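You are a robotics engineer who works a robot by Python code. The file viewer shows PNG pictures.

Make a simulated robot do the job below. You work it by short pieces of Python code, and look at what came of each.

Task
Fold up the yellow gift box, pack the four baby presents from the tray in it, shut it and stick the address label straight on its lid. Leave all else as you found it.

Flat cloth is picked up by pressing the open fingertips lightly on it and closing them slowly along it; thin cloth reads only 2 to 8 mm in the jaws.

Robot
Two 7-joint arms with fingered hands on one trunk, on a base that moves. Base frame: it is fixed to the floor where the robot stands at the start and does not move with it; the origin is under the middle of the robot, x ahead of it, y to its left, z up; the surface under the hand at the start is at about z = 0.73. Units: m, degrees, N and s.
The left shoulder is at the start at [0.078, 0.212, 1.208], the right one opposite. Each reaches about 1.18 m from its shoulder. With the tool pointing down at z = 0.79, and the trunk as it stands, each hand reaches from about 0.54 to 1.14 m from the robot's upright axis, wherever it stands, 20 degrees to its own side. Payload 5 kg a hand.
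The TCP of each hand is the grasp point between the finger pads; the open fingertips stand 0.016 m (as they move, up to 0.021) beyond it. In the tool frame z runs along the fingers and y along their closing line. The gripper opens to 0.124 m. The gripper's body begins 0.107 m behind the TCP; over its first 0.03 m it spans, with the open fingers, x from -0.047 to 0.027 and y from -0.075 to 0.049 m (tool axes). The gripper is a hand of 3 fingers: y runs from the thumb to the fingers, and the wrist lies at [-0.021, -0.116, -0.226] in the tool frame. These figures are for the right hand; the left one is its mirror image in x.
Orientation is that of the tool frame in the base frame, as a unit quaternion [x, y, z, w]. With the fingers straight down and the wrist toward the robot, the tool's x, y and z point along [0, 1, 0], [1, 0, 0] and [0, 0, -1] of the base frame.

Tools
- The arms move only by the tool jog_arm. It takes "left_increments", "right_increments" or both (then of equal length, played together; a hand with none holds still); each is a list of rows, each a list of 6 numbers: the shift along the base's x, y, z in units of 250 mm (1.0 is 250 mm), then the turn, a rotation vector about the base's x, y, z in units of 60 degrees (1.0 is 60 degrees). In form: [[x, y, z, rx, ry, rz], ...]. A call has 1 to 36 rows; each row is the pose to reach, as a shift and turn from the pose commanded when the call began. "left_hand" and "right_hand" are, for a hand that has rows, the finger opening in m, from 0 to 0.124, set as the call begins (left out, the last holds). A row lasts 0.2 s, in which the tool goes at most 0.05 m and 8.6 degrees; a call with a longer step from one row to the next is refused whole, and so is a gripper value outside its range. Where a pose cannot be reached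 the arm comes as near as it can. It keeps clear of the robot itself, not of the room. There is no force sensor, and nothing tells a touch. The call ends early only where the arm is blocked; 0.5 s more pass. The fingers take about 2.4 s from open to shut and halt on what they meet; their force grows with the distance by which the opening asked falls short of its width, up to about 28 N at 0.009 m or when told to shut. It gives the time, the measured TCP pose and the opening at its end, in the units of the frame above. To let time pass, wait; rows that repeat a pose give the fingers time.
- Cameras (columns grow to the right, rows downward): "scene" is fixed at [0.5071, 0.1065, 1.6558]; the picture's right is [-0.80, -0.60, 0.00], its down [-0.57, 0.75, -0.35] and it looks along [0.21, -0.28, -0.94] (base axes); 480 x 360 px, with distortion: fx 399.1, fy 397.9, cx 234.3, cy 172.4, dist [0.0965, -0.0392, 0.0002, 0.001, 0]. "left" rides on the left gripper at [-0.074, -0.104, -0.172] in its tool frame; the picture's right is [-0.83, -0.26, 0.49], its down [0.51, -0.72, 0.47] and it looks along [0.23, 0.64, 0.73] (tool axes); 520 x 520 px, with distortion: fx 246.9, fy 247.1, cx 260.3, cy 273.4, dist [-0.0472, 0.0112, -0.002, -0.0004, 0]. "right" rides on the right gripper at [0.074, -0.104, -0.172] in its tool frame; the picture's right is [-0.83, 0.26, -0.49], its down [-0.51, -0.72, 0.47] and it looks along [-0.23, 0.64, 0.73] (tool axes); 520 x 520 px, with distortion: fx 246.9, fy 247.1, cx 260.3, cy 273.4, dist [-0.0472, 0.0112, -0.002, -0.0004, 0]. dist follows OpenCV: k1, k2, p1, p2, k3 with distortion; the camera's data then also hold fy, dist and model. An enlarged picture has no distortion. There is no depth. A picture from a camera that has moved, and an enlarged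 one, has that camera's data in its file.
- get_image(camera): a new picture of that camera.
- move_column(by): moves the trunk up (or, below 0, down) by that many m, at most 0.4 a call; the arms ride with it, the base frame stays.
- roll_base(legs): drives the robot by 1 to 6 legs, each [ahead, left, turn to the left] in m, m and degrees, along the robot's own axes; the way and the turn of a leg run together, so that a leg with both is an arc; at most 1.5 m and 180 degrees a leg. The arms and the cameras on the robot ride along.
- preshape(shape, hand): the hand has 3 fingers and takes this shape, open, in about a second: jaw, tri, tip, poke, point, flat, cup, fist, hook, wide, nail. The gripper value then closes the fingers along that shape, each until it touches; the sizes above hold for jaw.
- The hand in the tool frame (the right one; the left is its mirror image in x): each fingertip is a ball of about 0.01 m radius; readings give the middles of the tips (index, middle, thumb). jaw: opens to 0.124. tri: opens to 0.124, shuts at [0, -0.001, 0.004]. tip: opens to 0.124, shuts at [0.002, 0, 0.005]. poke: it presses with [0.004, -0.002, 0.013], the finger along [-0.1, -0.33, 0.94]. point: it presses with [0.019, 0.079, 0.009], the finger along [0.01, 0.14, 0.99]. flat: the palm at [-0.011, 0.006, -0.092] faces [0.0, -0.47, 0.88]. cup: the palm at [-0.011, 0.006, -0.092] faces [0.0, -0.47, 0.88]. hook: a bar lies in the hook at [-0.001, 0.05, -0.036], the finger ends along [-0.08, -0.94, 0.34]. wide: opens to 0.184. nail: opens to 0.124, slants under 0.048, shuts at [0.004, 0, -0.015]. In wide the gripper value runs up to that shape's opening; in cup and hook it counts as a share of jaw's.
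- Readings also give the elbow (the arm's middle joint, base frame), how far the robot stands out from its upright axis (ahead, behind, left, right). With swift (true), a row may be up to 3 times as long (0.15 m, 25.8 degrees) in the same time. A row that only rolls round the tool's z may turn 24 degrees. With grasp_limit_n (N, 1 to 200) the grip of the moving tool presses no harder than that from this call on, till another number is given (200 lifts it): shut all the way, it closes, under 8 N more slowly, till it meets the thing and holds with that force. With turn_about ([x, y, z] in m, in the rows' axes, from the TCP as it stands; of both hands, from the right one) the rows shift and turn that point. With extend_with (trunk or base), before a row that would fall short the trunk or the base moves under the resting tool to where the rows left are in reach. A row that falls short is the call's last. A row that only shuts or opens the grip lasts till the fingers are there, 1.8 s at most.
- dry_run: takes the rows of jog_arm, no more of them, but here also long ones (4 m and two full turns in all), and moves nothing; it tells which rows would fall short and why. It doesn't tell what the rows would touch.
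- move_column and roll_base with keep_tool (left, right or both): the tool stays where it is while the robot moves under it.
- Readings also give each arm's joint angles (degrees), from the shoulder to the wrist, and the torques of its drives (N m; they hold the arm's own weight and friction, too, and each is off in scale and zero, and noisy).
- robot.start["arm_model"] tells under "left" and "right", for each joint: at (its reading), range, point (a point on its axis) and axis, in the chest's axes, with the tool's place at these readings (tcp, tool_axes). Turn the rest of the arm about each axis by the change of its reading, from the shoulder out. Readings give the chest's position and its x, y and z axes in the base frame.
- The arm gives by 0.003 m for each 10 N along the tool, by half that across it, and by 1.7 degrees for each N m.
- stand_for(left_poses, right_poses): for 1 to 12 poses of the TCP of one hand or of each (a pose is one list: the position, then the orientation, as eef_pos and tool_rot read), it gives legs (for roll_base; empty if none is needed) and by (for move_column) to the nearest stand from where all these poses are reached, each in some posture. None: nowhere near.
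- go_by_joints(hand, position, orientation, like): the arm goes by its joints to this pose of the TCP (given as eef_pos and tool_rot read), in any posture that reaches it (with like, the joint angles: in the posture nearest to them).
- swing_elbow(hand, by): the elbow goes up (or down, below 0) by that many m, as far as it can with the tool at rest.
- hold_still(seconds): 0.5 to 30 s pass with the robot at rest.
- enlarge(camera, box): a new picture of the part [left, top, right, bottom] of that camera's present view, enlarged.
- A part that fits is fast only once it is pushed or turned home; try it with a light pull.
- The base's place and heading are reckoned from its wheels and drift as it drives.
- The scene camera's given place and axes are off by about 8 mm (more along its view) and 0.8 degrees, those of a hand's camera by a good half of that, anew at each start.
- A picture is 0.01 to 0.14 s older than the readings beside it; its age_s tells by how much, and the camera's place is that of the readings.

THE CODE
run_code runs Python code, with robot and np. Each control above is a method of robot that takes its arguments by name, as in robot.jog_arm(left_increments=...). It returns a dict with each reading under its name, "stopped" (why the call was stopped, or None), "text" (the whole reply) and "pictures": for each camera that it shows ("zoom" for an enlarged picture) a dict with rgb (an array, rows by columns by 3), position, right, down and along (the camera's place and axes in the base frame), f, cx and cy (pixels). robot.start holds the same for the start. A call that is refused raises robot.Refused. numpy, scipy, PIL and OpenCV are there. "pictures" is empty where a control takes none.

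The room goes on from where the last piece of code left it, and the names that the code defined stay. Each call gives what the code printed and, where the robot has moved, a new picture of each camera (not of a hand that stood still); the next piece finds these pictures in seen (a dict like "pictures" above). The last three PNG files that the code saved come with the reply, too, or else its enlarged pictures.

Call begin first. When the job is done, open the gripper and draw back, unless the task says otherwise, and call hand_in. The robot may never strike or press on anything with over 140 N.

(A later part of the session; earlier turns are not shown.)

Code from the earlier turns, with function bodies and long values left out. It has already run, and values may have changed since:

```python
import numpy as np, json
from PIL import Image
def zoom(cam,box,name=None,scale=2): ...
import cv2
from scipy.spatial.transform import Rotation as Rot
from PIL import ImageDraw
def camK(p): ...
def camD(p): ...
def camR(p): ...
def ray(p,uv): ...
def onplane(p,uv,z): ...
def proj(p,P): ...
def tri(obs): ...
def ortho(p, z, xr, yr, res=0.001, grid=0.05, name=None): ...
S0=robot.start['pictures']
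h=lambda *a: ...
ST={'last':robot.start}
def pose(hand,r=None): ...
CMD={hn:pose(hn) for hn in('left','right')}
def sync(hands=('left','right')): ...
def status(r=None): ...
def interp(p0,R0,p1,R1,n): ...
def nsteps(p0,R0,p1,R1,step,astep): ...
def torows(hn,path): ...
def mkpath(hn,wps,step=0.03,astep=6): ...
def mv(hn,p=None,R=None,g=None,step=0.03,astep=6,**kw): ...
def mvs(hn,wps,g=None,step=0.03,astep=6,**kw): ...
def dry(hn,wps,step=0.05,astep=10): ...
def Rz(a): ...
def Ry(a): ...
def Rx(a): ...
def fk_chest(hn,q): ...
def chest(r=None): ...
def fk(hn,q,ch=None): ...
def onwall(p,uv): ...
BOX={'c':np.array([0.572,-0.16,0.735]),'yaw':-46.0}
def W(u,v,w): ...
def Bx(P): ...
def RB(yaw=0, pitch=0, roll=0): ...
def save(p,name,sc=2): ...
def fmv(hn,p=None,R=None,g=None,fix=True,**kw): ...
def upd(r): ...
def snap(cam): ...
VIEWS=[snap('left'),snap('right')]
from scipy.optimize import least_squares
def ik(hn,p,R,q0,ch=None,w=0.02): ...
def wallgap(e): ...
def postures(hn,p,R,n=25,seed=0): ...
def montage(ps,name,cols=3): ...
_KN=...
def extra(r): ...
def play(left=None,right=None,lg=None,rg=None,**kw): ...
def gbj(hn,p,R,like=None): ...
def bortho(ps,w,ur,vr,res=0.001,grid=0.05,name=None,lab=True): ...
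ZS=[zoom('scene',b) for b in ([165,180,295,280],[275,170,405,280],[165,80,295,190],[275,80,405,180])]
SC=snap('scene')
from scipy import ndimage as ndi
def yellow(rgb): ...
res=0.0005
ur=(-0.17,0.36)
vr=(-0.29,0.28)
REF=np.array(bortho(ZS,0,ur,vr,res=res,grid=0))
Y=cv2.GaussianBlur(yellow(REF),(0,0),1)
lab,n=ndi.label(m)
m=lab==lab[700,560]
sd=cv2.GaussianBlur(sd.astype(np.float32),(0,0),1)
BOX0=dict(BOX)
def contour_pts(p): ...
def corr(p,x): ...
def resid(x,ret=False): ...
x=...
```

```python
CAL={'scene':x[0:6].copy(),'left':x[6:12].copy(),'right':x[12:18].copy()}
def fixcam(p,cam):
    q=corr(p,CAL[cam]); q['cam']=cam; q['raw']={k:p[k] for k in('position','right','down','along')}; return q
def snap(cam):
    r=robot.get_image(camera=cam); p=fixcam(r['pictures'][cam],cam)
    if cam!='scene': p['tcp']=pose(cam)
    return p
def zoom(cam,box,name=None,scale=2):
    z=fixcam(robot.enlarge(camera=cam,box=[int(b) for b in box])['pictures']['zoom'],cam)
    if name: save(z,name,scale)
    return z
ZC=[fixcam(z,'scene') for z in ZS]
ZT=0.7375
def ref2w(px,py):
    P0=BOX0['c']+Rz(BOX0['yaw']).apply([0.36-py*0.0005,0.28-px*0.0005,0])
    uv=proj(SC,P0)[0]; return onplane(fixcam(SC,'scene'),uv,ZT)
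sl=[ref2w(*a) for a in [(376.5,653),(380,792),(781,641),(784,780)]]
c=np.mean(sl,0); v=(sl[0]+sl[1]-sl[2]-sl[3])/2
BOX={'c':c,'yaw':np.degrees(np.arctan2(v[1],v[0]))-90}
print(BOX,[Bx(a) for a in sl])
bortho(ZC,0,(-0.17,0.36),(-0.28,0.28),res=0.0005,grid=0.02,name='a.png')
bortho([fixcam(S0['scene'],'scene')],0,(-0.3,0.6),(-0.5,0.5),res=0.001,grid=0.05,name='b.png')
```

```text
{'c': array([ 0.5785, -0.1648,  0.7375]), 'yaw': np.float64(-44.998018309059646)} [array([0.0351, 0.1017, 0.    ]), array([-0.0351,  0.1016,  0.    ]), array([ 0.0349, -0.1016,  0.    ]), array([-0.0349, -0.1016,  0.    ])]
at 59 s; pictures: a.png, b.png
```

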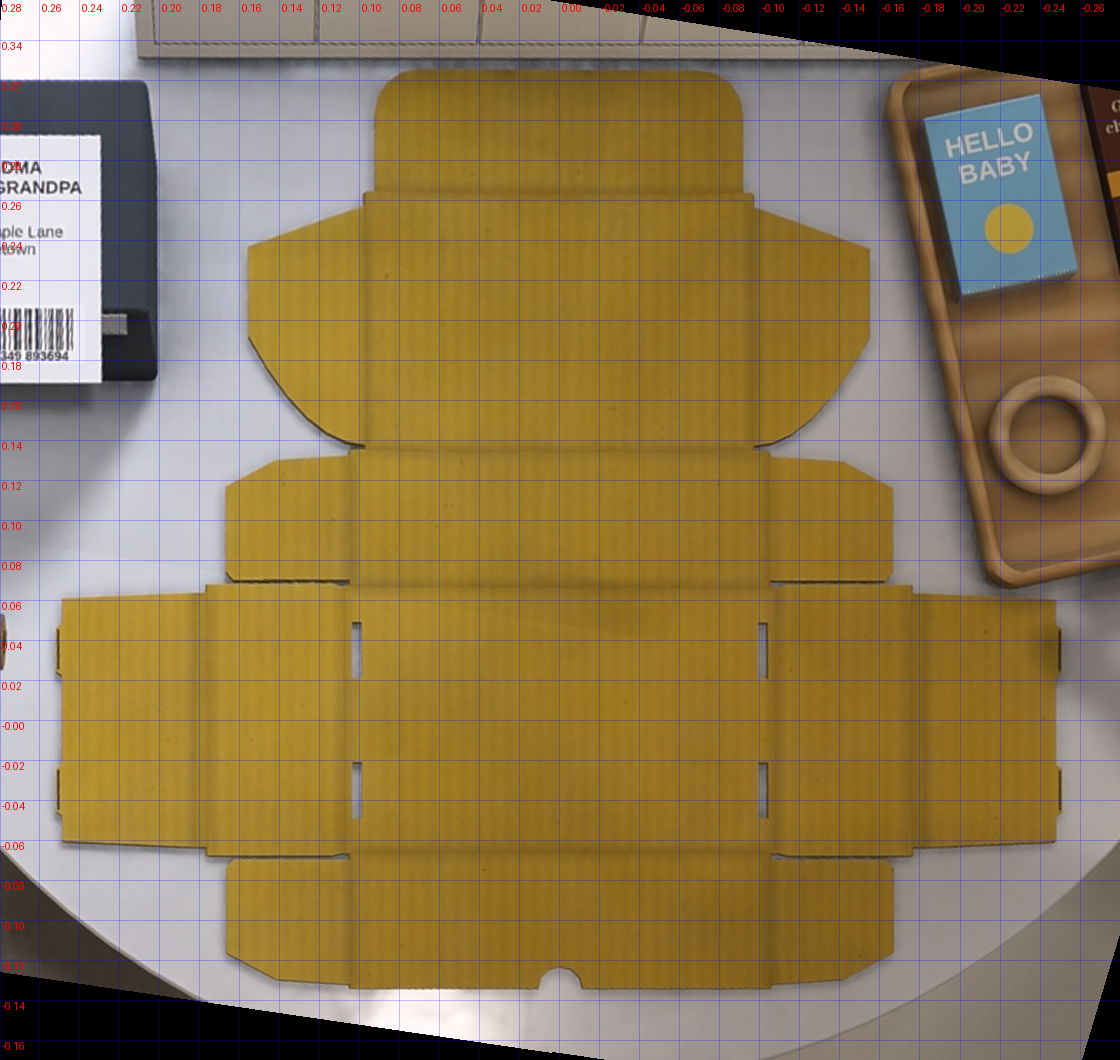

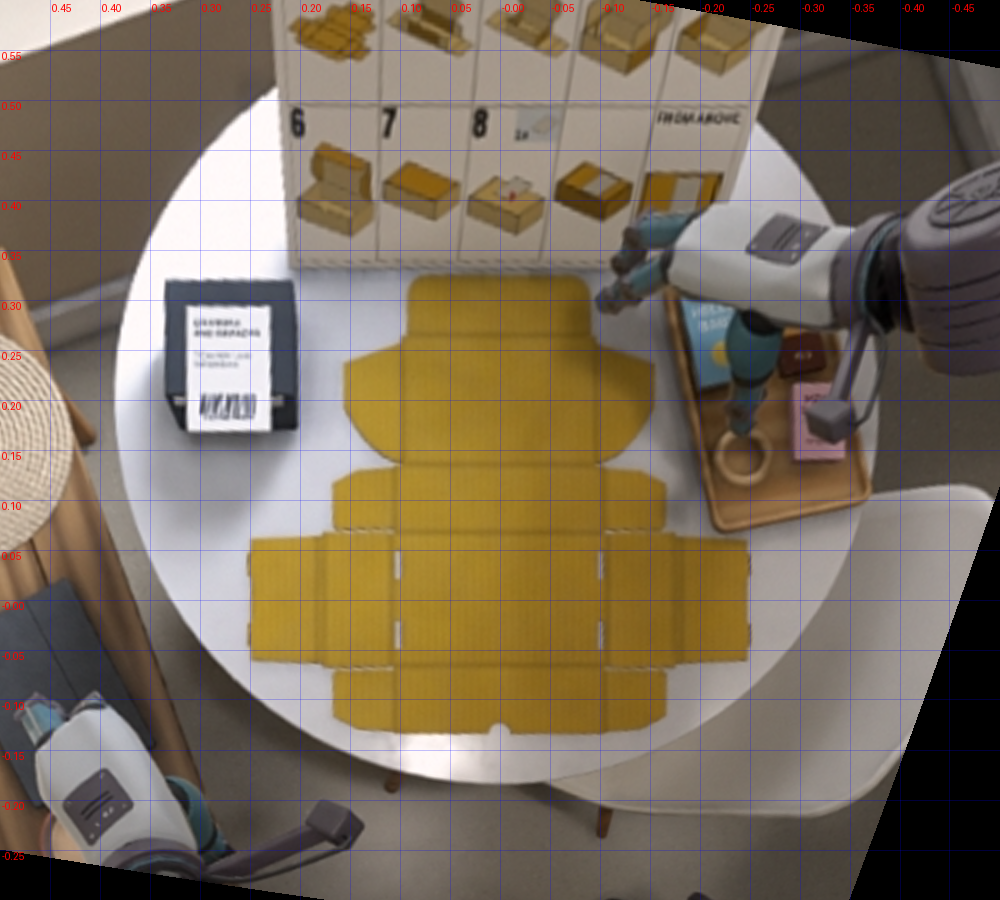

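```python
V=[fixcam(p,p['cam']) for p in VIEWS]
# chair-back corners: left view 3 and right view 11
print('chair near corner',Bx(tri([(V[3],(1005-520,135)),(V[11],(125,490))])[0]),tri([(V[3],(1005-520,135)),(V[11],(125,490))])[1])
print('chair far corner',Bx(tri([(V[3],(832-520,125)),(V[11],(314,412))])[0]),tri([(V[3],(832-520,125)),(V[11],(314,412))])[1])
a=tri([(V[0],(187,130)),(V[1],(192,8))]); print('board TL',Bx(a[0]),a[1])
a=tri([(V[2],(312,0)),(V[1],(335,138))]); print('board TR',Bx(a[0]),a[1])
print(dry('right',[(W(-0.2,-0.06,0.12),RB(15,35)),(W(-0.2,-0.06,0.05),RB(15,40))]))
```

```text
chair near corner [-0.2067 -0.3156  0.0458] [0.0026 0.0026]
chair far corner [ 0.0842 -0.4613  0.044 ] [0.0006 0.0006]
board TL [0.4866 0.2104 0.2632] [0.0032 0.0032]
board TR [ 0.5022 -0.2151  0.242 ] [0.0126 0.0126]
every row is in reach
right fingertips at the last pose, as now bent (base frame): [[0.449, -0.087, 0.83], [0.438, -0.11, 0.829], [0.349, -0.04, 0.739]]
at 59 s; pictures: scene
```

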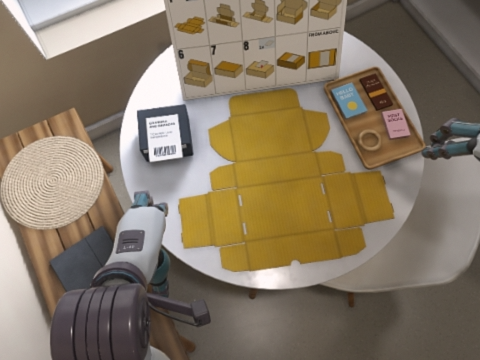

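```python
print(dry('right',[(W(-0.02,-0.14,0.17),RB(75,30))]))
fmv('left',W(-0.05,0.06,0.14),RB(-10)); fmv('right',W(-0.02,-0.14,0.17),RB(75,30)); status()
def zoomat(cam,P,half,name=None,scale=1.5):
    p=snap(cam); uv=proj(p,P)[0]; H,Wd=p['rgb'].shape[:2]
    hx=half; hy=half*H/Wd
    cx=np.clip(uv[0],hx,Wd-hx); cy=np.clip(uv[1],hy,H-hy)
    return zoom(cam,[cx-hx,cy-hy,cx+hx,cy+hy],name,scale)
def shape(hn,s):
    r=upd(robot.preshape(shape=s,hand=hn)); print(s,r[hn+'_fingertips'],r[hn+'_finger_gap'],r['stopped']); return r
def grip(hn,g,**kw):
    r=play(**{hn:[CMD[hn]]*1,hn[0]+'g':g},**kw); print('gap',r[hn+'_finger_gap'],r[hn+'_fingertips']); return r
ims=[]
Pc=W(-0.05,0.06,0.19)
ims.append(zoomat('right',Pc,90))
grip('left',0.0); ims.append(zoomat('right',Pc,90))
shape('left','nail'); ims.append(zoomat('right',Pc,90))
grip('left',0.048); ims.append(zoomat('right',Pc,90))
grip('left',0.025); ims.append(zoomat('right',Pc,90))
grip('left',0.0); ims.append(zoomat('right',Pc,90))
montage(ims,'a.png',3)
```

```text
every row is in reach
right fingertips at the last pose, as now bent (base frame): [[0.517, -0.211, 0.939], [0.53, -0.232, 0.939], [0.413, -0.281, 0.869]]
left [ 0.5859 -0.0885  0.8781] err [ 0.0003 -0.0015  0.0006] aerr [ 0.2  0.2 -0.1] gap 0.1239 q [58.8, 24.0, -13.5, 111.9, 33.1, -94.6, 5.5] elb [0.354  0.3188 0.835 ] wallgap 0.372
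right [ 0.4637 -0.2499  0.9081] err [-0.0017 -0.0002  0.0006] aerr [-0.1  0.1  0.2] gap 0.1239 q [77.1, 43.6, -52.9, 106.5, 85.1, -38.1, -24.3] elb [-0.1381 -0.4545  0.9716] wallgap 1.28
t 65.0 stopped None
gap 0.0 [[-0.0086, 0.0046, 0.0049], [0.0162, 0.0053, 0.0046], [0.0008, -0.0106, 0.0028]]
nail [[0.0, 0.0681, 0.0038], [0.0131, -0.0058, -0.0539], [0.0005, -0.0638, 0.004]] 0.1173 None
gap 0.0519 [[-0.0025, 0.0342, -0.011], [0.0123, -0.0046, -0.0574], [-0.0037, -0.0344, -0.0145]]
gap 0.0251 [[-0.0044, 0.0232, -0.0149], [0.0123, -0.0046, -0.0574], [-0.0029, -0.0223, -0.0162]]
gap 0.0 [[-0.0082, 0.0042, -0.0145], [0.013, -0.0031, -0.0598], [-0.0028, -0.0105, -0.017]]
at 76 s; pictures: scene, right, left, a.png
```

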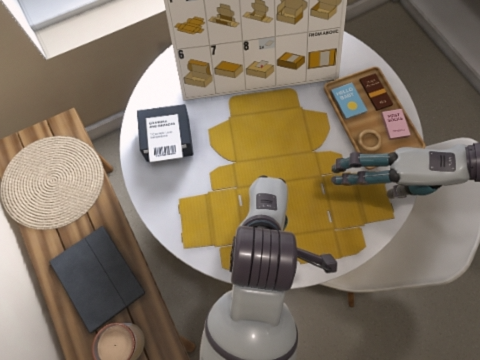

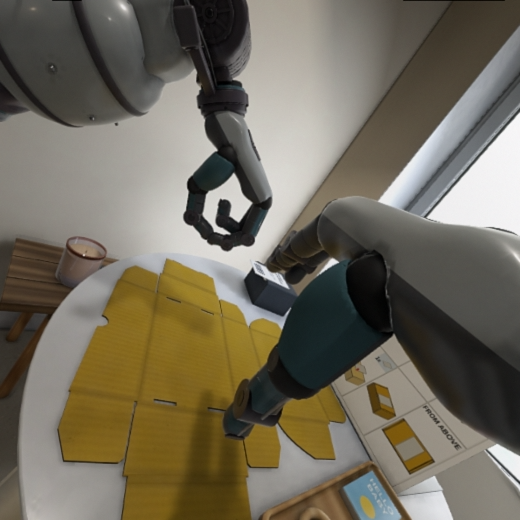

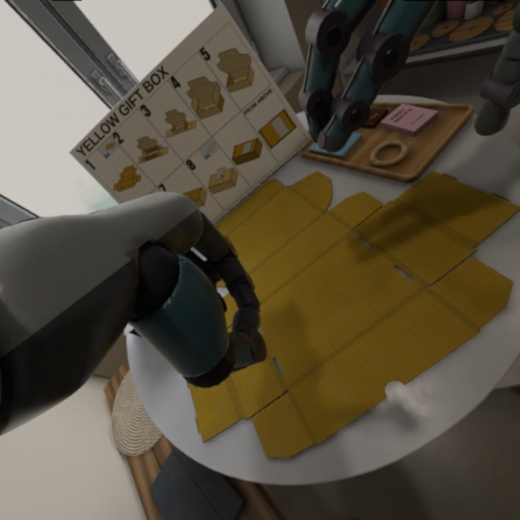

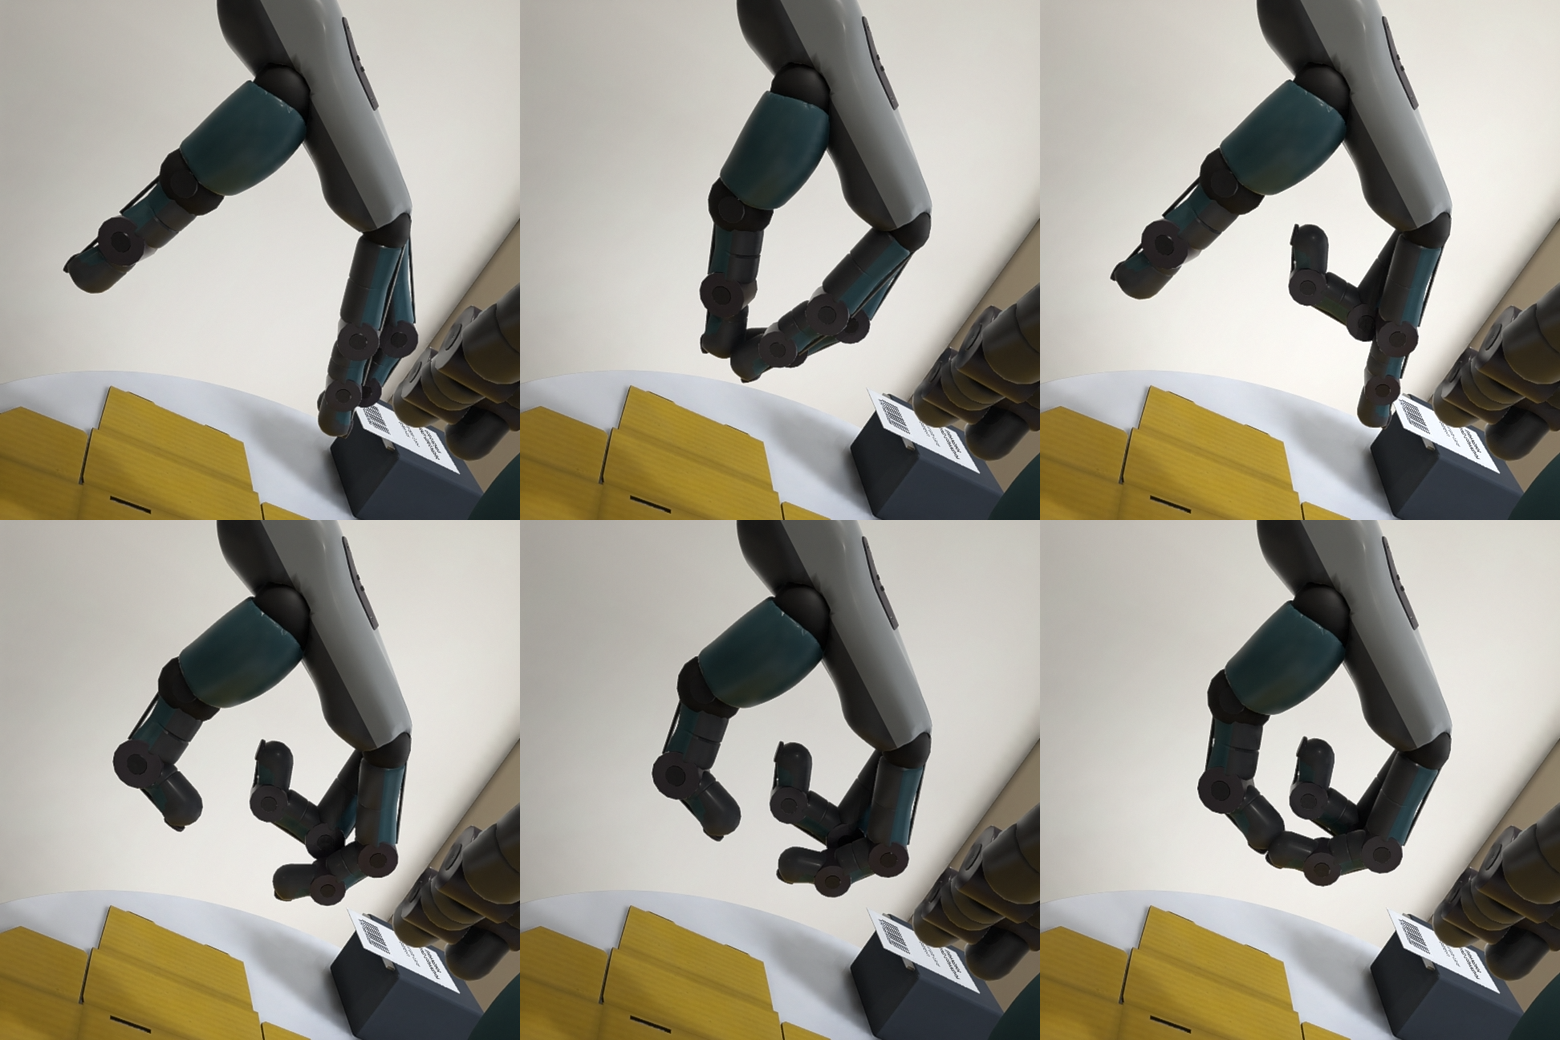

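```python
def portho(p,o,ex,ey,xr,yr,res=0.0004,grid=0.02):
    xs=np.arange(xr[0],xr[1],res); ys=np.arange(yr[0],yr[1],res)
    Yg,Xg=np.meshgrid(ys,xs,indexing='ij')
    P=o+Xg.ravel()[:,None]*ex+Yg.ravel()[:,None]*ey
    uv=proj(p,P).astype(np.float32)
    im=cv2.remap(p['rgb'],uv[:,0].reshape(Xg.shape),uv[:,1].reshape(Xg.shape),cv2.INTER_CUBIC)
    I=Image.fromarray(im); D=ImageDraw.Draw(I,'RGBA')
    for x in np.arange(np.ceil(xr[0]/grid)*grid,xr[1],grid):
        c=(x-xr[0])/res; D.line([(c,0),(c,I.height)],fill=(0,0,255,70)); D.text((c+2,2),f'{x*1000:.0f}',fill=(255,0,0,255))
    for y in np.arange(np.ceil(yr[0]/grid)*grid,yr[1],grid):
        r=(y-yr[0])/res; D.line([(0,r),(I.width,r)],fill=(0,0,255,70)); D.text((2,r),f'{y*1000:.0f}',fill=(255,0,0,255))
    return I
def handview(x0=-0.005,half=115):
    p,R=pose('left'); M=R.as_matrix(); z=zoomat('right',p+M@[0,0.01,-0.06],half)
    z['rgb']=(255*(z['rgb']/255.)**0.6).astype(np.uint8)
    I=portho(z,p+M[:,0]*x0,M[:,1],M[:,2],(-0.12,0.16),(-0.2,0.04),res=0.0005)
    D=ImageDraw.Draw(I)
    for t in ST['last']['left_fingertips']:
        c=((t[1]+0.12)/0.0005,(t[2]+0.2)/0.0005); D.ellipse([c[0]-20,c[1]-20,c[0]+20,c[1]+20],outline=(255,0,0))
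    return I
fmv('left',W(-0.04,0.06,0.16),RB(-10))
ims=[]
grip('left',0.04); ims.append(handview())
for sname in ['point','flat','hook','poke','wide']:
    shape('left',sname); ims.append(handview())
montage(ims,'a.png',3)
ims=[]
shape('left','tip'); grip('left',0.0); ims.append(handview())
shape('left','jaw'); ims.append(handview()); grip('left',0.06); ims.append(handview()); grip('left',0.02); ims.append(handview());grip('left',0.0); ims.append(handview())
shape('left','fist'); ims.append(handview())
montage(ims,'b.png',3)
```

```text
gap 0.0385 [[-0.004, 0.0299, -0.0144], [0.013, -0.0036, -0.0572], [-0.0028, -0.0295, -0.0162]]
point [[-0.0191, 0.0797, -0.0009], [0.0138, -0.0096, -0.0627], [-0.0245, 0.0414, -0.033]] 0.0 None
flat [[-0.0163, 0.1183, -0.0289], [0.0149, 0.1264, -0.0189], [-0.0533, 0.0689, -0.0579]] 0.1188 None
hook [[-0.0115, 0.0429, -0.0203], [0.0143, 0.0478, -0.011], [-0.0623, 0.0604, -0.0506]] 0.04 None
poke [[-0.0031, 0.0106, 0.0062], [0.0132, -0.0038, -0.0549], [-0.0137, -0.0003, -0.0455]] 0.0 None
wide [[-0.0092, 0.1001, -0.0174], [0.0154, 0.092, -0.015], [-0.0018, -0.1003, -0.015]] 0.1758 None
tip [[-0.0014, 0.0709, 0.0032], [0.0129, -0.0023, -0.051], [-0.001, -0.0747, 0.0023]] 0.1239 None
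gap 0.0003 [[-0.0046, 0.0062, 0.0048], [0.0126, -0.004, -0.0595], [-0.0004, -0.0089, 0.0037]]
jaw [[-0.0073, 0.0682, 0.0049], [0.0148, 0.0629, 0.0054], [0.0003, -0.0688, 0.0024]] 0.1129 None
gap 0.0593 [[-0.0081, 0.0385, 0.0041], [0.0148, 0.0391, 0.005], [-0.0004, -0.0411, 0.0031]]
gap 0.0196 [[-0.0092, 0.0202, 0.0045], [0.0163, 0.0196, 0.0046], [-0.0001, -0.02, 0.0025]]
gap 0.0001 [[-0.0083, 0.0051, 0.0055], [0.0163, 0.0021, 0.0031], [0.0011, -0.0051, 0.0017]]
fist [[-0.0084, -0.0073, -0.0684], [0.0138, -0.0087, -0.0662], [-0.0264, 0.0249, -0.0245]] 0.0001 None
at 98 s; pictures: scene, left, a.png, b.png
```

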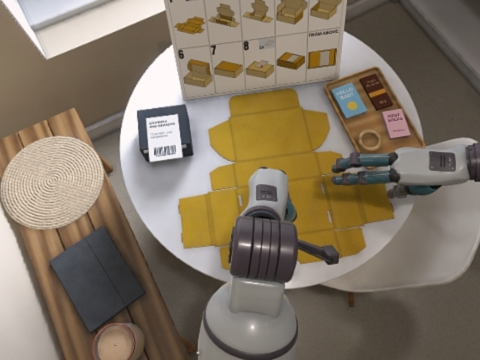

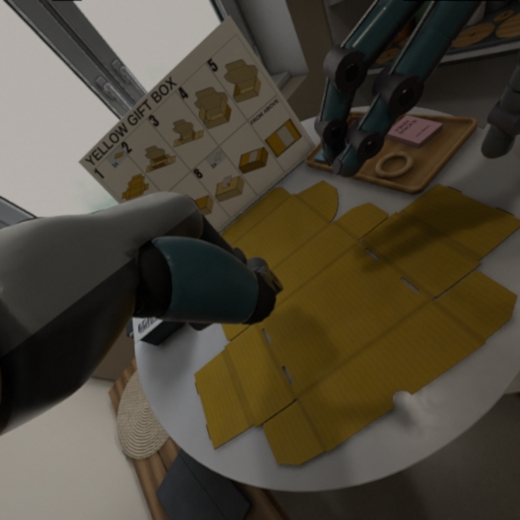

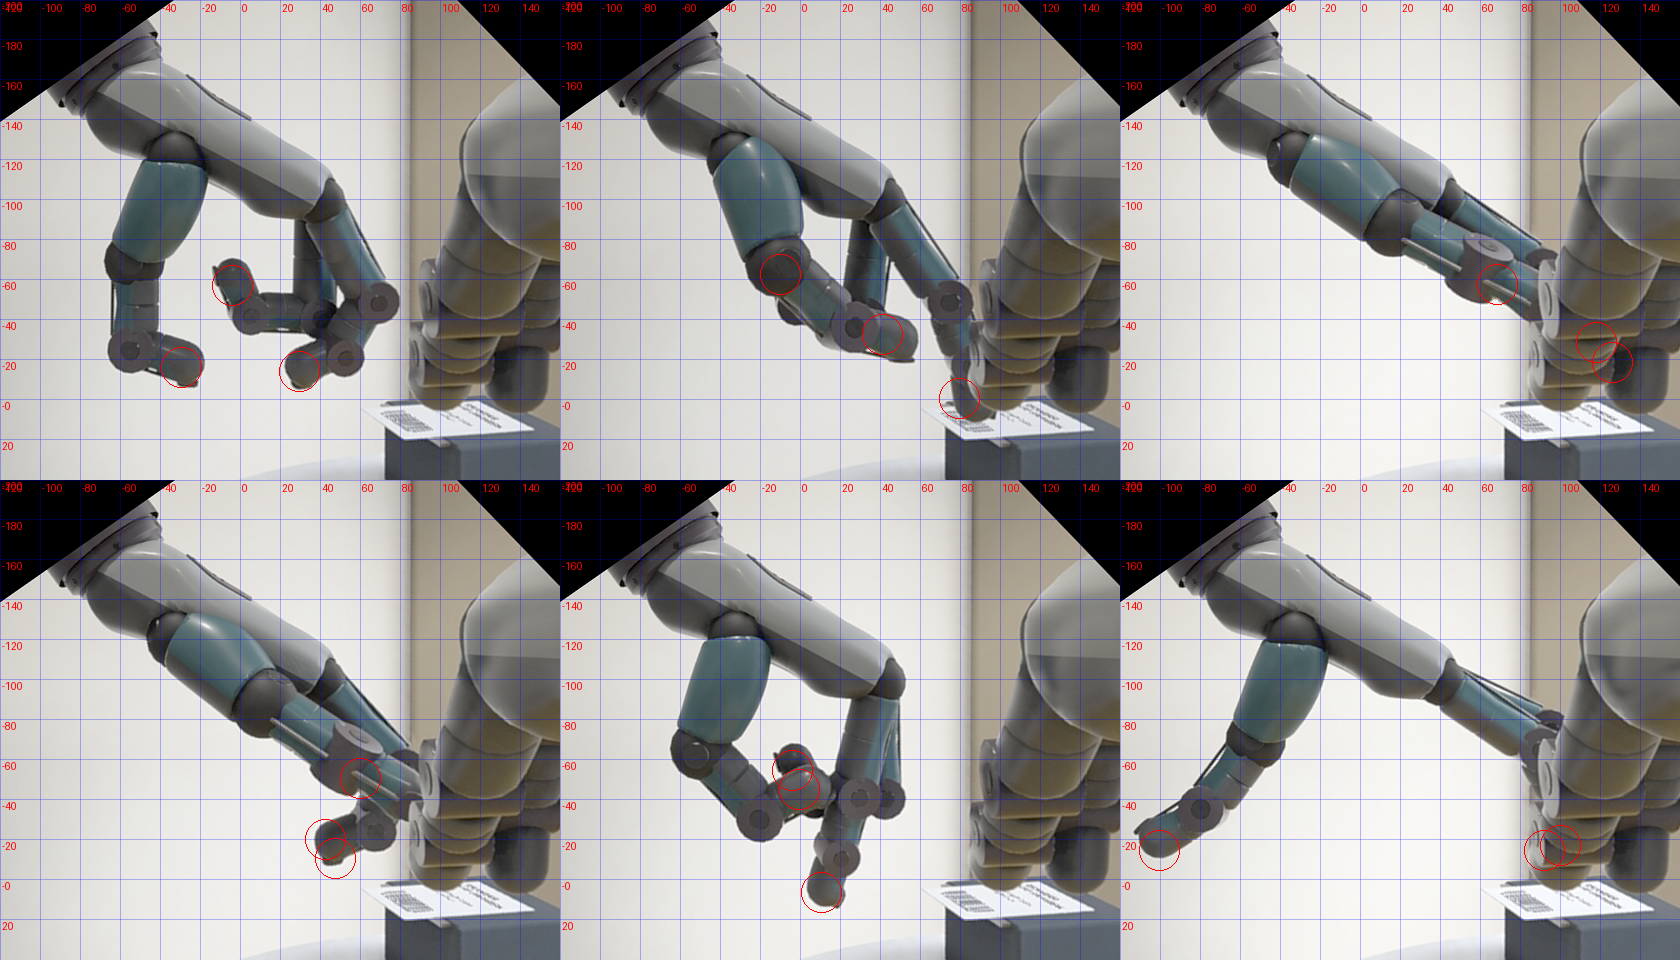

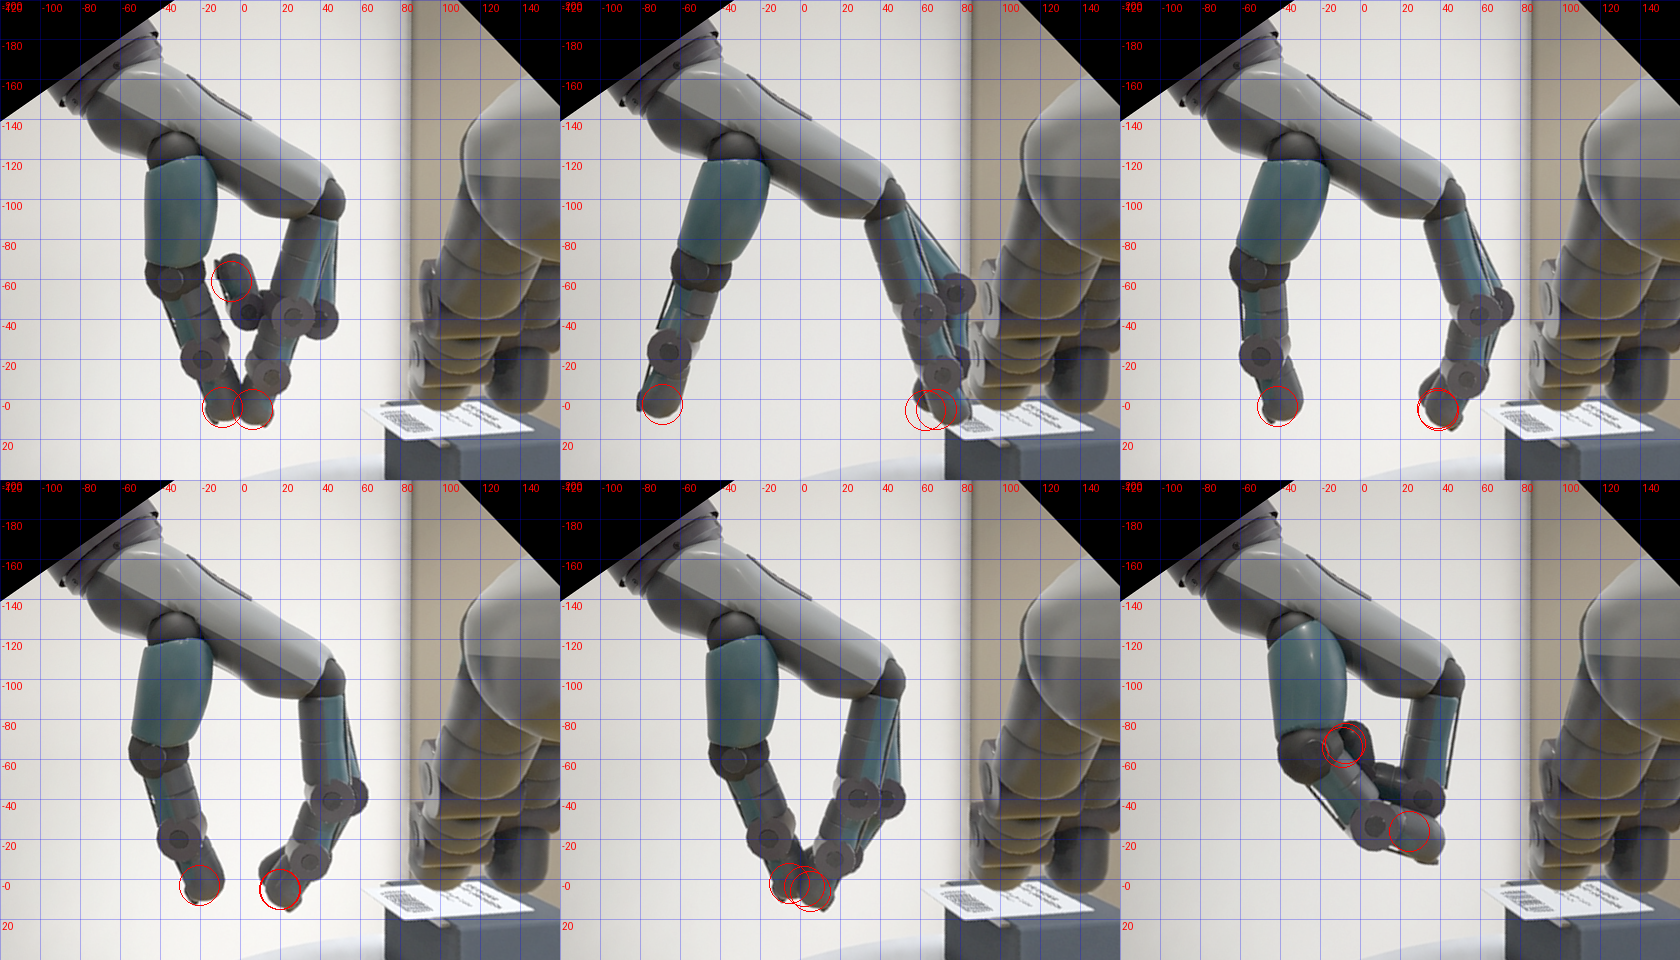

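```python
def segd(a,b,c,d):
    t=np.linspace(0,1,12)[:,None]; A=a+(b-a)*t; Bq=c+(d-c)*t
    return np.linalg.norm(A[:,None]-Bq[None],axis=2).min()
def caps(hn,p,R,q=None,tips=None):
    s=1 if hn=='right' else -1; T=lambda x,y,z:p+R.apply([s*x,y,z])
    tips=np.array(tips if tips is not None else ST['last'][hn+'_fingertips'])
    C={'palm':(T(-0.003,0.03,-0.112),T(-0.005,-0.07,-0.16),0.033),
       'cam':(T(0.078,-0.112,-0.182),T(0.078,-0.112,-0.182),0.024),'mount':(T(0.078,-0.112,-0.182),T(0.0,-0.09,-0.19),0.012),
       'index':(T(0.01,0.045,-0.098),p+R.apply(tips[0]),0.016),'middle':(T(-0.015,0.045,-0.098),p+R.apply(tips[1]),0.016),
       'thumb':(T(0.005,-0.035,-0.12),p+R.apply(tips[2]),0.018)}
    if q is not None:
        _,_,pts,axs=fk(hn,q)
        C['wrist']=(pts[5]-axs[5]*0.03,pts[5]+axs[5]*0.03,0.058); C['w2']=(pts[5],T(-0.005,-0.07,-0.16),0.04)
        C['fore']=(pts[3],pts[5]-axs[4]*np.sign(axs[4]@(pts[5]-pts[3]))*0.14,0.085)
    return C
def envclear(C):
    out=[]
    for k,(a,b,r) in C.items():
        for t in np.linspace(0,1,8):
            P=a+(b-a)*t; Bq=Rz(45).apply(P-np.array([0.5785,-0.1648,0.7375]))
            # board (leaning), dispenser, chair back, wall
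            n=np.array([-0.85,0,0.52]); e=np.array([0.52,0,0.85]); d=Bq-np.array([0.33,0,0])
            out.append((np.linalg.norm([max(d@n,0),max(abs(Bq[1])-0.215,0),max(d@e-0.31,0)])-r,k,'board'))
            out.append((np.linalg.norm(np.maximum(np.abs(Bq-[0.23,0.26,0.035])-[0.075,0.06,0.04],0))-r,k,'dispenser'))
            out.append((segd(Bq,Bq,np.array([-0.21,-0.32,0.04]),np.array([0.08,-0.48,0.04]))-r-0.02,k,'chair'))
            out.append((wallgap(P)-r-0.07,k,'wall'))
            if np.hypot(Bq[0]-0.197,Bq[1])<0.382+r and k not in('index','middle','thumb'): out.append((Bq[2]-r,k,'table'))
    return min(out)
def check(L=None,Rr=None,show=True):
    Cs={}; txt=[]
    for hn,ps in(('left',L),('right',Rr)):
        q=np.array(ST['last'][hn+'_joint angles']); p0,R0=CMD[hn]
        if ps is not None:
            for p,R in interp(p0,R0,np.array(ps[0]),ps[1],6): q,e,el=ik(hn,p,R,q)
            p0,R0=np.array(ps[0]),ps[1]; txt.append(f'{hn} q={q.round(0)} e={e:.4f} elb={el.round(2)}')
        Cs[hn]=caps(hn,p0,R0,q); m=envclear(Cs[hn]); txt.append(f'{hn} env {m[0]:.3f} {m[1:]}')
    m=min((segd(a[0],a[1],b[0],b[1])-a[2]-b[2],k1,k2) for k1,a in Cs['left'].items() for k2,b in Cs['right'].items())
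    txt.append(f'hands {m[0]:.3f} {m[1:]}')
    if show: print(' | '.join(txt))
    return m[0]
def tipsB(hn):
    p,R=pose(hn); return np.array([Bx(p+R.apply(t)) for t in ST['last'][hn+'_fingertips']])
def at(pt,tool,R):
    return W(*pt)-R.apply(tool)
check((W(0,0.06,0.015),RB(-60)),(W(-0.11,-0.04,0.0),RB(0,5)))
check((W(0,0.06,0.015),RB(-60)),(W(-0.0,-0.04,0.05),RB(0,5)))
fmv('right',W(-0.14,-0.12,0.16),RB(20,5))
shape('left','jaw'); 
fmv('left',W(0,0.06,0.06),RB(-60),g=0.05); fmv('left',W(0,0.06,0.024),RB(-60),step=0.01); status()
for w in np.arange(0.022,0.009,-0.0015):
    r=mv('left',W(0,0.06,w)); print(round(w,4),Bx(pose('left')[0]).round(4),tipsB('left')[:,2],r['left_joint torques'],r['left_finger_gap'])
    if Bx(pose('left')[0])[2]-w>0.0022: break
```

```text
left q=[ 65.  25. -20.  83.  63. -86. -50.] e=0.0000 elb=[0.39 0.3  0.86] | left env 0.094 ('palm', 'table') | right q=[ 60.   9. -56. 106.  -8. -98.  64.] e=0.0001 elb=[-0.01 -0.23  0.8 ] | right env 0.029 ('fore', 'chair') | hands 0.034 ('thumb', 'index')
left q=[ 65.  25. -20.  83.  63. -86. -50.] e=0.0000 elb=[0.39 0.3  0.86] | left env 0.094 ('palm', 'table') | right q=[ 72.  10. -55.  96.   3. -94.  62.] e=0.0001 elb=[ 0.05 -0.28  0.87] | right env 0.026 ('fore', 'chair') | hands 0.021 ('palm', 'palm')
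jaw [[-0.009, 0.0672, 0.0039], [0.0159, 0.0668, 0.0047], [-0.0027, -0.068, 0.0041]] 0.1142 None
left [ 0.6199 -0.1214  0.7595] err [-0.001  0.001 -0.002] aerr [-0.  -0.2  0.3] gap 0.05 q [64.8, 24.9, -19.8, 83.9, 62.5, -86.3, -49.5] elb [0.3877 0.3036 0.8637] wallgap 0.372
right [ 0.3961 -0.1513  0.8975] err [ 0.0014 -0.0006 -0.    ] aerr [-0.2  0.1 -0. ] gap 0.1239 q [75.9, 25.8, -56.7, 127.4, 21.3, -101.1, 57.6] elb [-0.0239 -0.3796  0.9128] wallgap 1.164
t 106.8 stopped None
0.022 [-0.0001  0.0612  0.0215] [0.0166 0.0169 0.018 ] [41.13, 8.57, 10.85, 12.09, 1.03, 0.79, 0.09] 0.05
0.0205 [-0.001   0.0603  0.0194] [0.0145 0.0148 0.0159] [41.85, 8.07, 10.41, 12.65, 1.1, 0.6, 0.19] 0.05
0.019 [-0.0011  0.0605  0.0182] [0.0133 0.0136 0.0147] [41.38, 9.89, 10.35, 13.02, 1.13, 0.8, 0.18] 0.05
0.0175 [-0.0007  0.0586  0.018 ] [0.0131 0.0134 0.0145] [41.18, 9.49, 9.7, 13.04, 1.05, 0.67, 0.17] 0.05
0.016 [-0.0016  0.0587  0.0149] [0.01   0.0103 0.0114] [41.69, 8.53, 10.14, 12.39, 1.09, 0.66, 0.06] 0.05
0.0145 [-0.0017  0.0601  0.0148] [0.0099 0.0102 0.0113] [40.7, 8.07, 9.16, 12.57, 0.95, 0.67, 0.11] 0.05
0.013 [-0.0021  0.0611  0.0116] [0.0068 0.0071 0.008 ] [40.28, 9.72, 10.11, 12.61, 0.9, 0.53, -0.06] 0.0504
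0.0115 [-0.0021  0.061   0.0115] [0.0067 0.007  0.008 ] [37.57, 8.56, 8.78, 10.39, 0.6, 0.54, -0.04] 0.0505
0.01 [-0.0003  0.0607  0.0112] [0.0059 0.0067 0.0077] [35.47, 9.43, 8.27, 10.06, 0.46, 0.38, 0.01] 0.0504
at 111 s; pictures: scene, right, left
```

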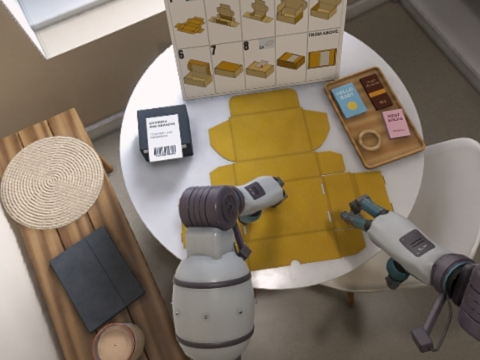

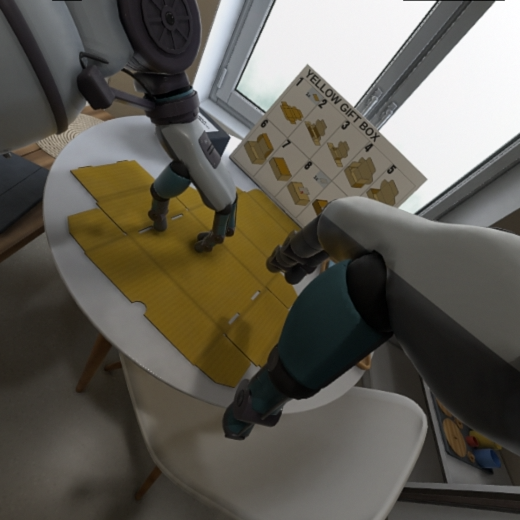

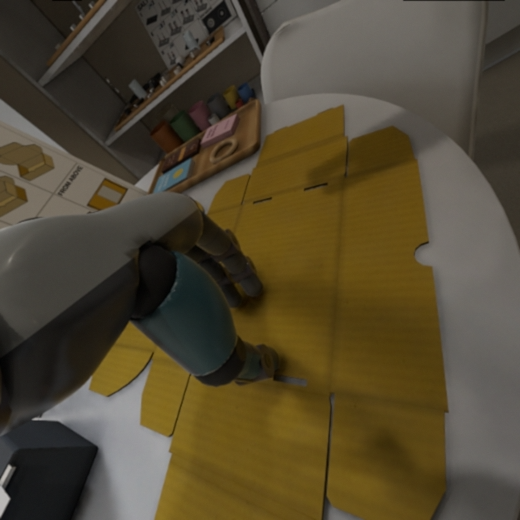

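```python
r=upd(robot.swing_elbow(hand='right',by=0.15)); status()
shape('right','nail'); grip('right',0.044)
fmv('right',W(-0.125,-0.04,0.04),RB(0,5)); status(); print(tipsB('right'))
check(None,(W(-0.125,-0.04,0.0),RB(0,5)))
z=zoomat('left',W(-0.135,-0.04,0.01),80,'a.png',2)
```

```text
left [ 0.621  -0.1218  0.7486] err [0.0001 0.0006 0.0011] aerr [-0.4 -0.2  0.4] gap 0.0505 q [64.0, 24.2, -19.1, 83.0, 61.9, -85.7, -50.8] elb [0.3811 0.3026 0.8569] wallgap 0.376
right [ 0.3949 -0.1513  0.8987] err [ 0.0002 -0.0006  0.0012] aerr [-0.1  0.1  0.3] gap 0.1239 q [97.7, 33.6, -79.8, 127.3, 32.7, -90.7, 76.8] elb [-0.0086 -0.458   1.0516] wallgap 1.229
t 113.1 stopped None
nail [[0.0005, 0.0712, 0.0033], [-0.0131, -0.004, -0.0547], [0.0005, -0.0718, 0.0024]] 0.1165 None
gap 0.0445 [[0.0029, 0.0322, -0.0155], [-0.013, -0.0037, -0.0569], [0.0024, -0.0331, -0.0171]]
left [ 0.6209 -0.1219  0.7492] err [-0.      0.0005  0.0017] aerr [ 0.1 -0.4  0.3] gap 0.0501 q [64.2, 24.2, -19.3, 83.1, 61.6, -85.9, -50.5] elb [0.3816 0.3002 0.8579] wallgap 0.378
right [ 0.4622 -0.1053  0.7771] err [ 0.0004 -0.0006 -0.0004] aerr [ 0.2  0.3 -0.2] gap 0.0444 q [89.8, 18.2, -85.3, 110.1, 19.9, -100.1, 94.1] elb [ 0.0698 -0.3657  0.9726] wallgap 1.112
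t 118.5 stopped None
[[-0.0935 -0.0373  0.0577]
 [-0.1327 -0.053   0.096 ]
 [-0.1587 -0.0376  0.0539]]
left env 0.089 ('palm', 'table') | right q=[ 88.  18. -88. 108.  17. -97.  95.] e=0.0000 elb=[ 0.06 -0.36  0.96] | right env 0.071 ('fore', 'chair') | hands 0.036 ('fore', 'cam')
at 118 s; pictures: scene, right, a.png
```

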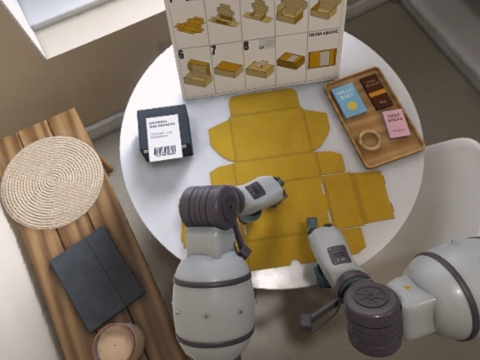

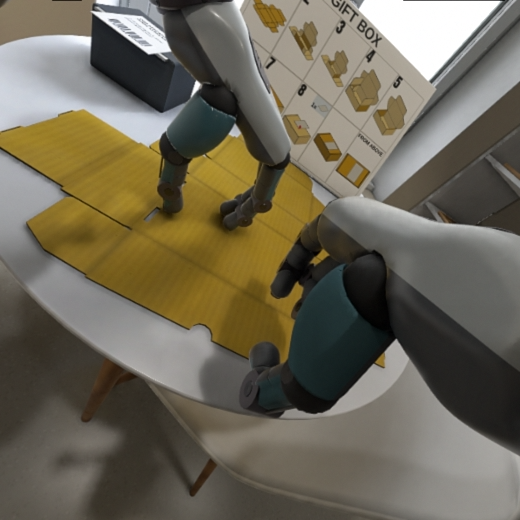

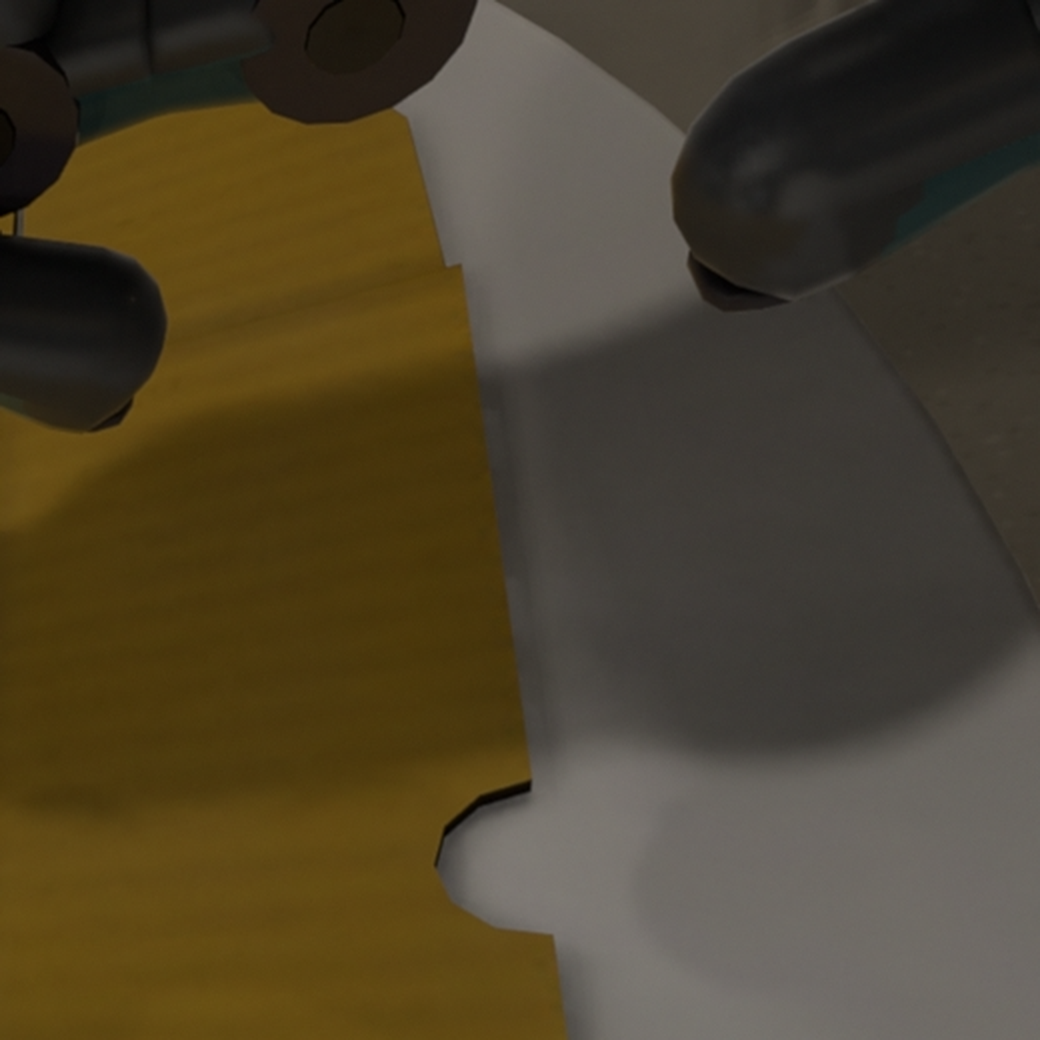

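```python
def bright(p,g=0.65):
    q=dict(p); q['rgb']=(255*(p['rgb']/255.)**g).astype(np.uint8); return q
def tq(hn): return np.array(ST['last'][hn+'_joint torques'])
def force(hn,t0):
    q=ST['last'][hn+'_joint angles']; pp,RR,pts,axs=fk(hn,q); J=np.cross(axs,pp-pts)
    wgt=np.array([1,1,1,1.5,4,4,4])[:,None]
    F=np.linalg.lstsq(J*wgt,-(tq(hn)-t0)*wgt[:,0],rcond=None)[0]
    return Rz(-BOX['yaw']).apply(F).round(1)
mv('right',W(-0.125,-0.04,0.006),step=0.01); t0=tq('right')
for w in np.arange(0.002,-0.0101,-0.002):
    r=mv('right',W(-0.125,-0.04,w)); print(round(w,4),Bx(pose('right')[0]).round(4),tipsB('right')[[0,2],2],r['right_fingertips'][2],force('right',t0))
    if Bx(pose('right')[0])[2]-w>0.003: break
montage([bright(zoomat('left',W(-0.135,-0.04,0.0),55)),zoomat('right',W(-0.135,-0.01,0.0),55)],'a.png',2)
```

```text
0.002 [-0.1247 -0.0416  0.0015] [0.0196 0.0158] [0.0024, -0.0331, -0.0171] [ 0.5  0.6 -1. ]
0.0 [-0.1248 -0.0398  0.0004] [0.0184 0.0148] [0.0024, -0.0331, -0.0171] [ 0.  -0.   0.1]
-0.002 [-0.1251 -0.0405 -0.0019] [0.0161 0.0125] [0.0024, -0.0331, -0.0171] [-0.2  0.8 -0.2]
-0.004 [-0.1257 -0.0407 -0.0033] [0.0147 0.0111] [0.0024, -0.0331, -0.0171] [0.4 0.4 0.1]
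-0.006 [-0.1256 -0.04   -0.0064] [0.0116 0.008 ] [0.0024, -0.0331, -0.0171] [0.7 0.3 0.2]
-0.008 [-0.1255 -0.0401 -0.0079] [0.0101 0.0065] [0.0024, -0.0331, -0.0171] [0.7 0.1 0. ]
-0.01 [-0.126  -0.0404 -0.0098] [0.0082 0.0046] [0.0024, -0.0331, -0.0171] [ 0.2  0.6 -0. ]
at 125 s; pictures: scene, right, a.png
```

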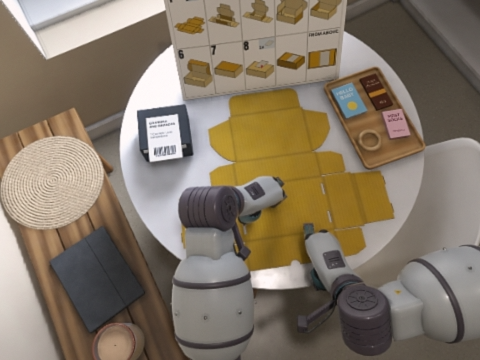

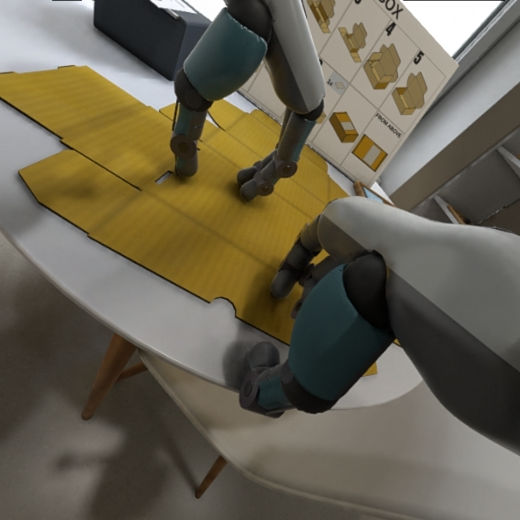

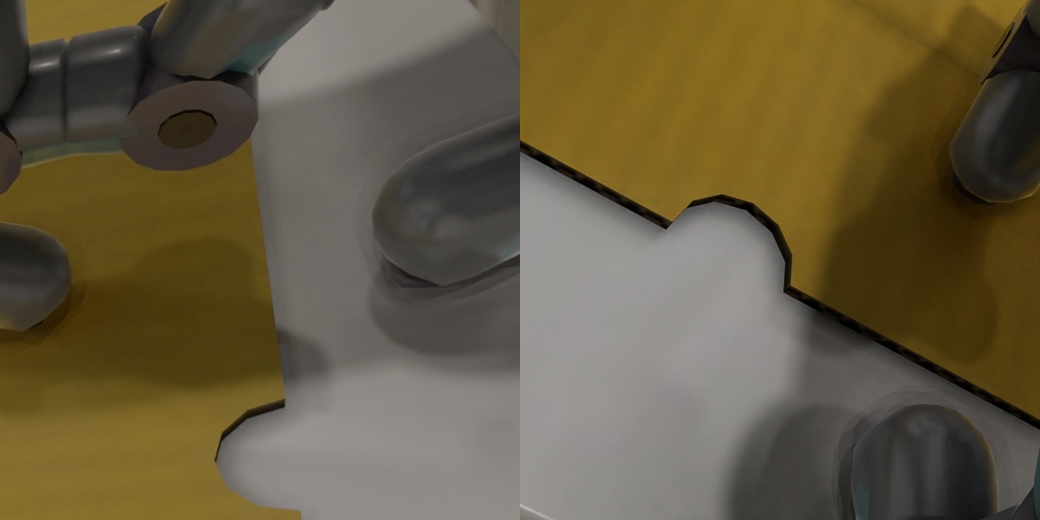

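```python
for w in np.arange(-0.0115,-0.0181,-0.0015):
    r=mv('right',W(-0.125,-0.04,w)); F=force('right',t0); print(round(w,4),Bx(pose('right')[0]).round(4),tipsB('right')[[0,2],2],r['right_fingertips'][0],r['right_fingertips'][2],F)
    if F[2]>2.0: break
montage([bright(zoomat('left',W(-0.135,-0.04,0.0),55)),zoomat('right',W(-0.135,-0.02,0.0),55)],'a.png',2)
```

```text
-0.0115 [-0.125  -0.0402 -0.0106] [0.0074 0.0038] [0.0029, 0.0322, -0.0155] [0.0024, -0.0331, -0.0171] [ 0.3 -0.2  0.5]
-0.013 [-0.1243 -0.0403 -0.0111] [0.0069 0.0033] [0.0029, 0.0322, -0.0155] [0.0024, -0.0331, -0.0171] [-0.7  1.1  3.5]
at 126 s; pictures: scene, a.png
```

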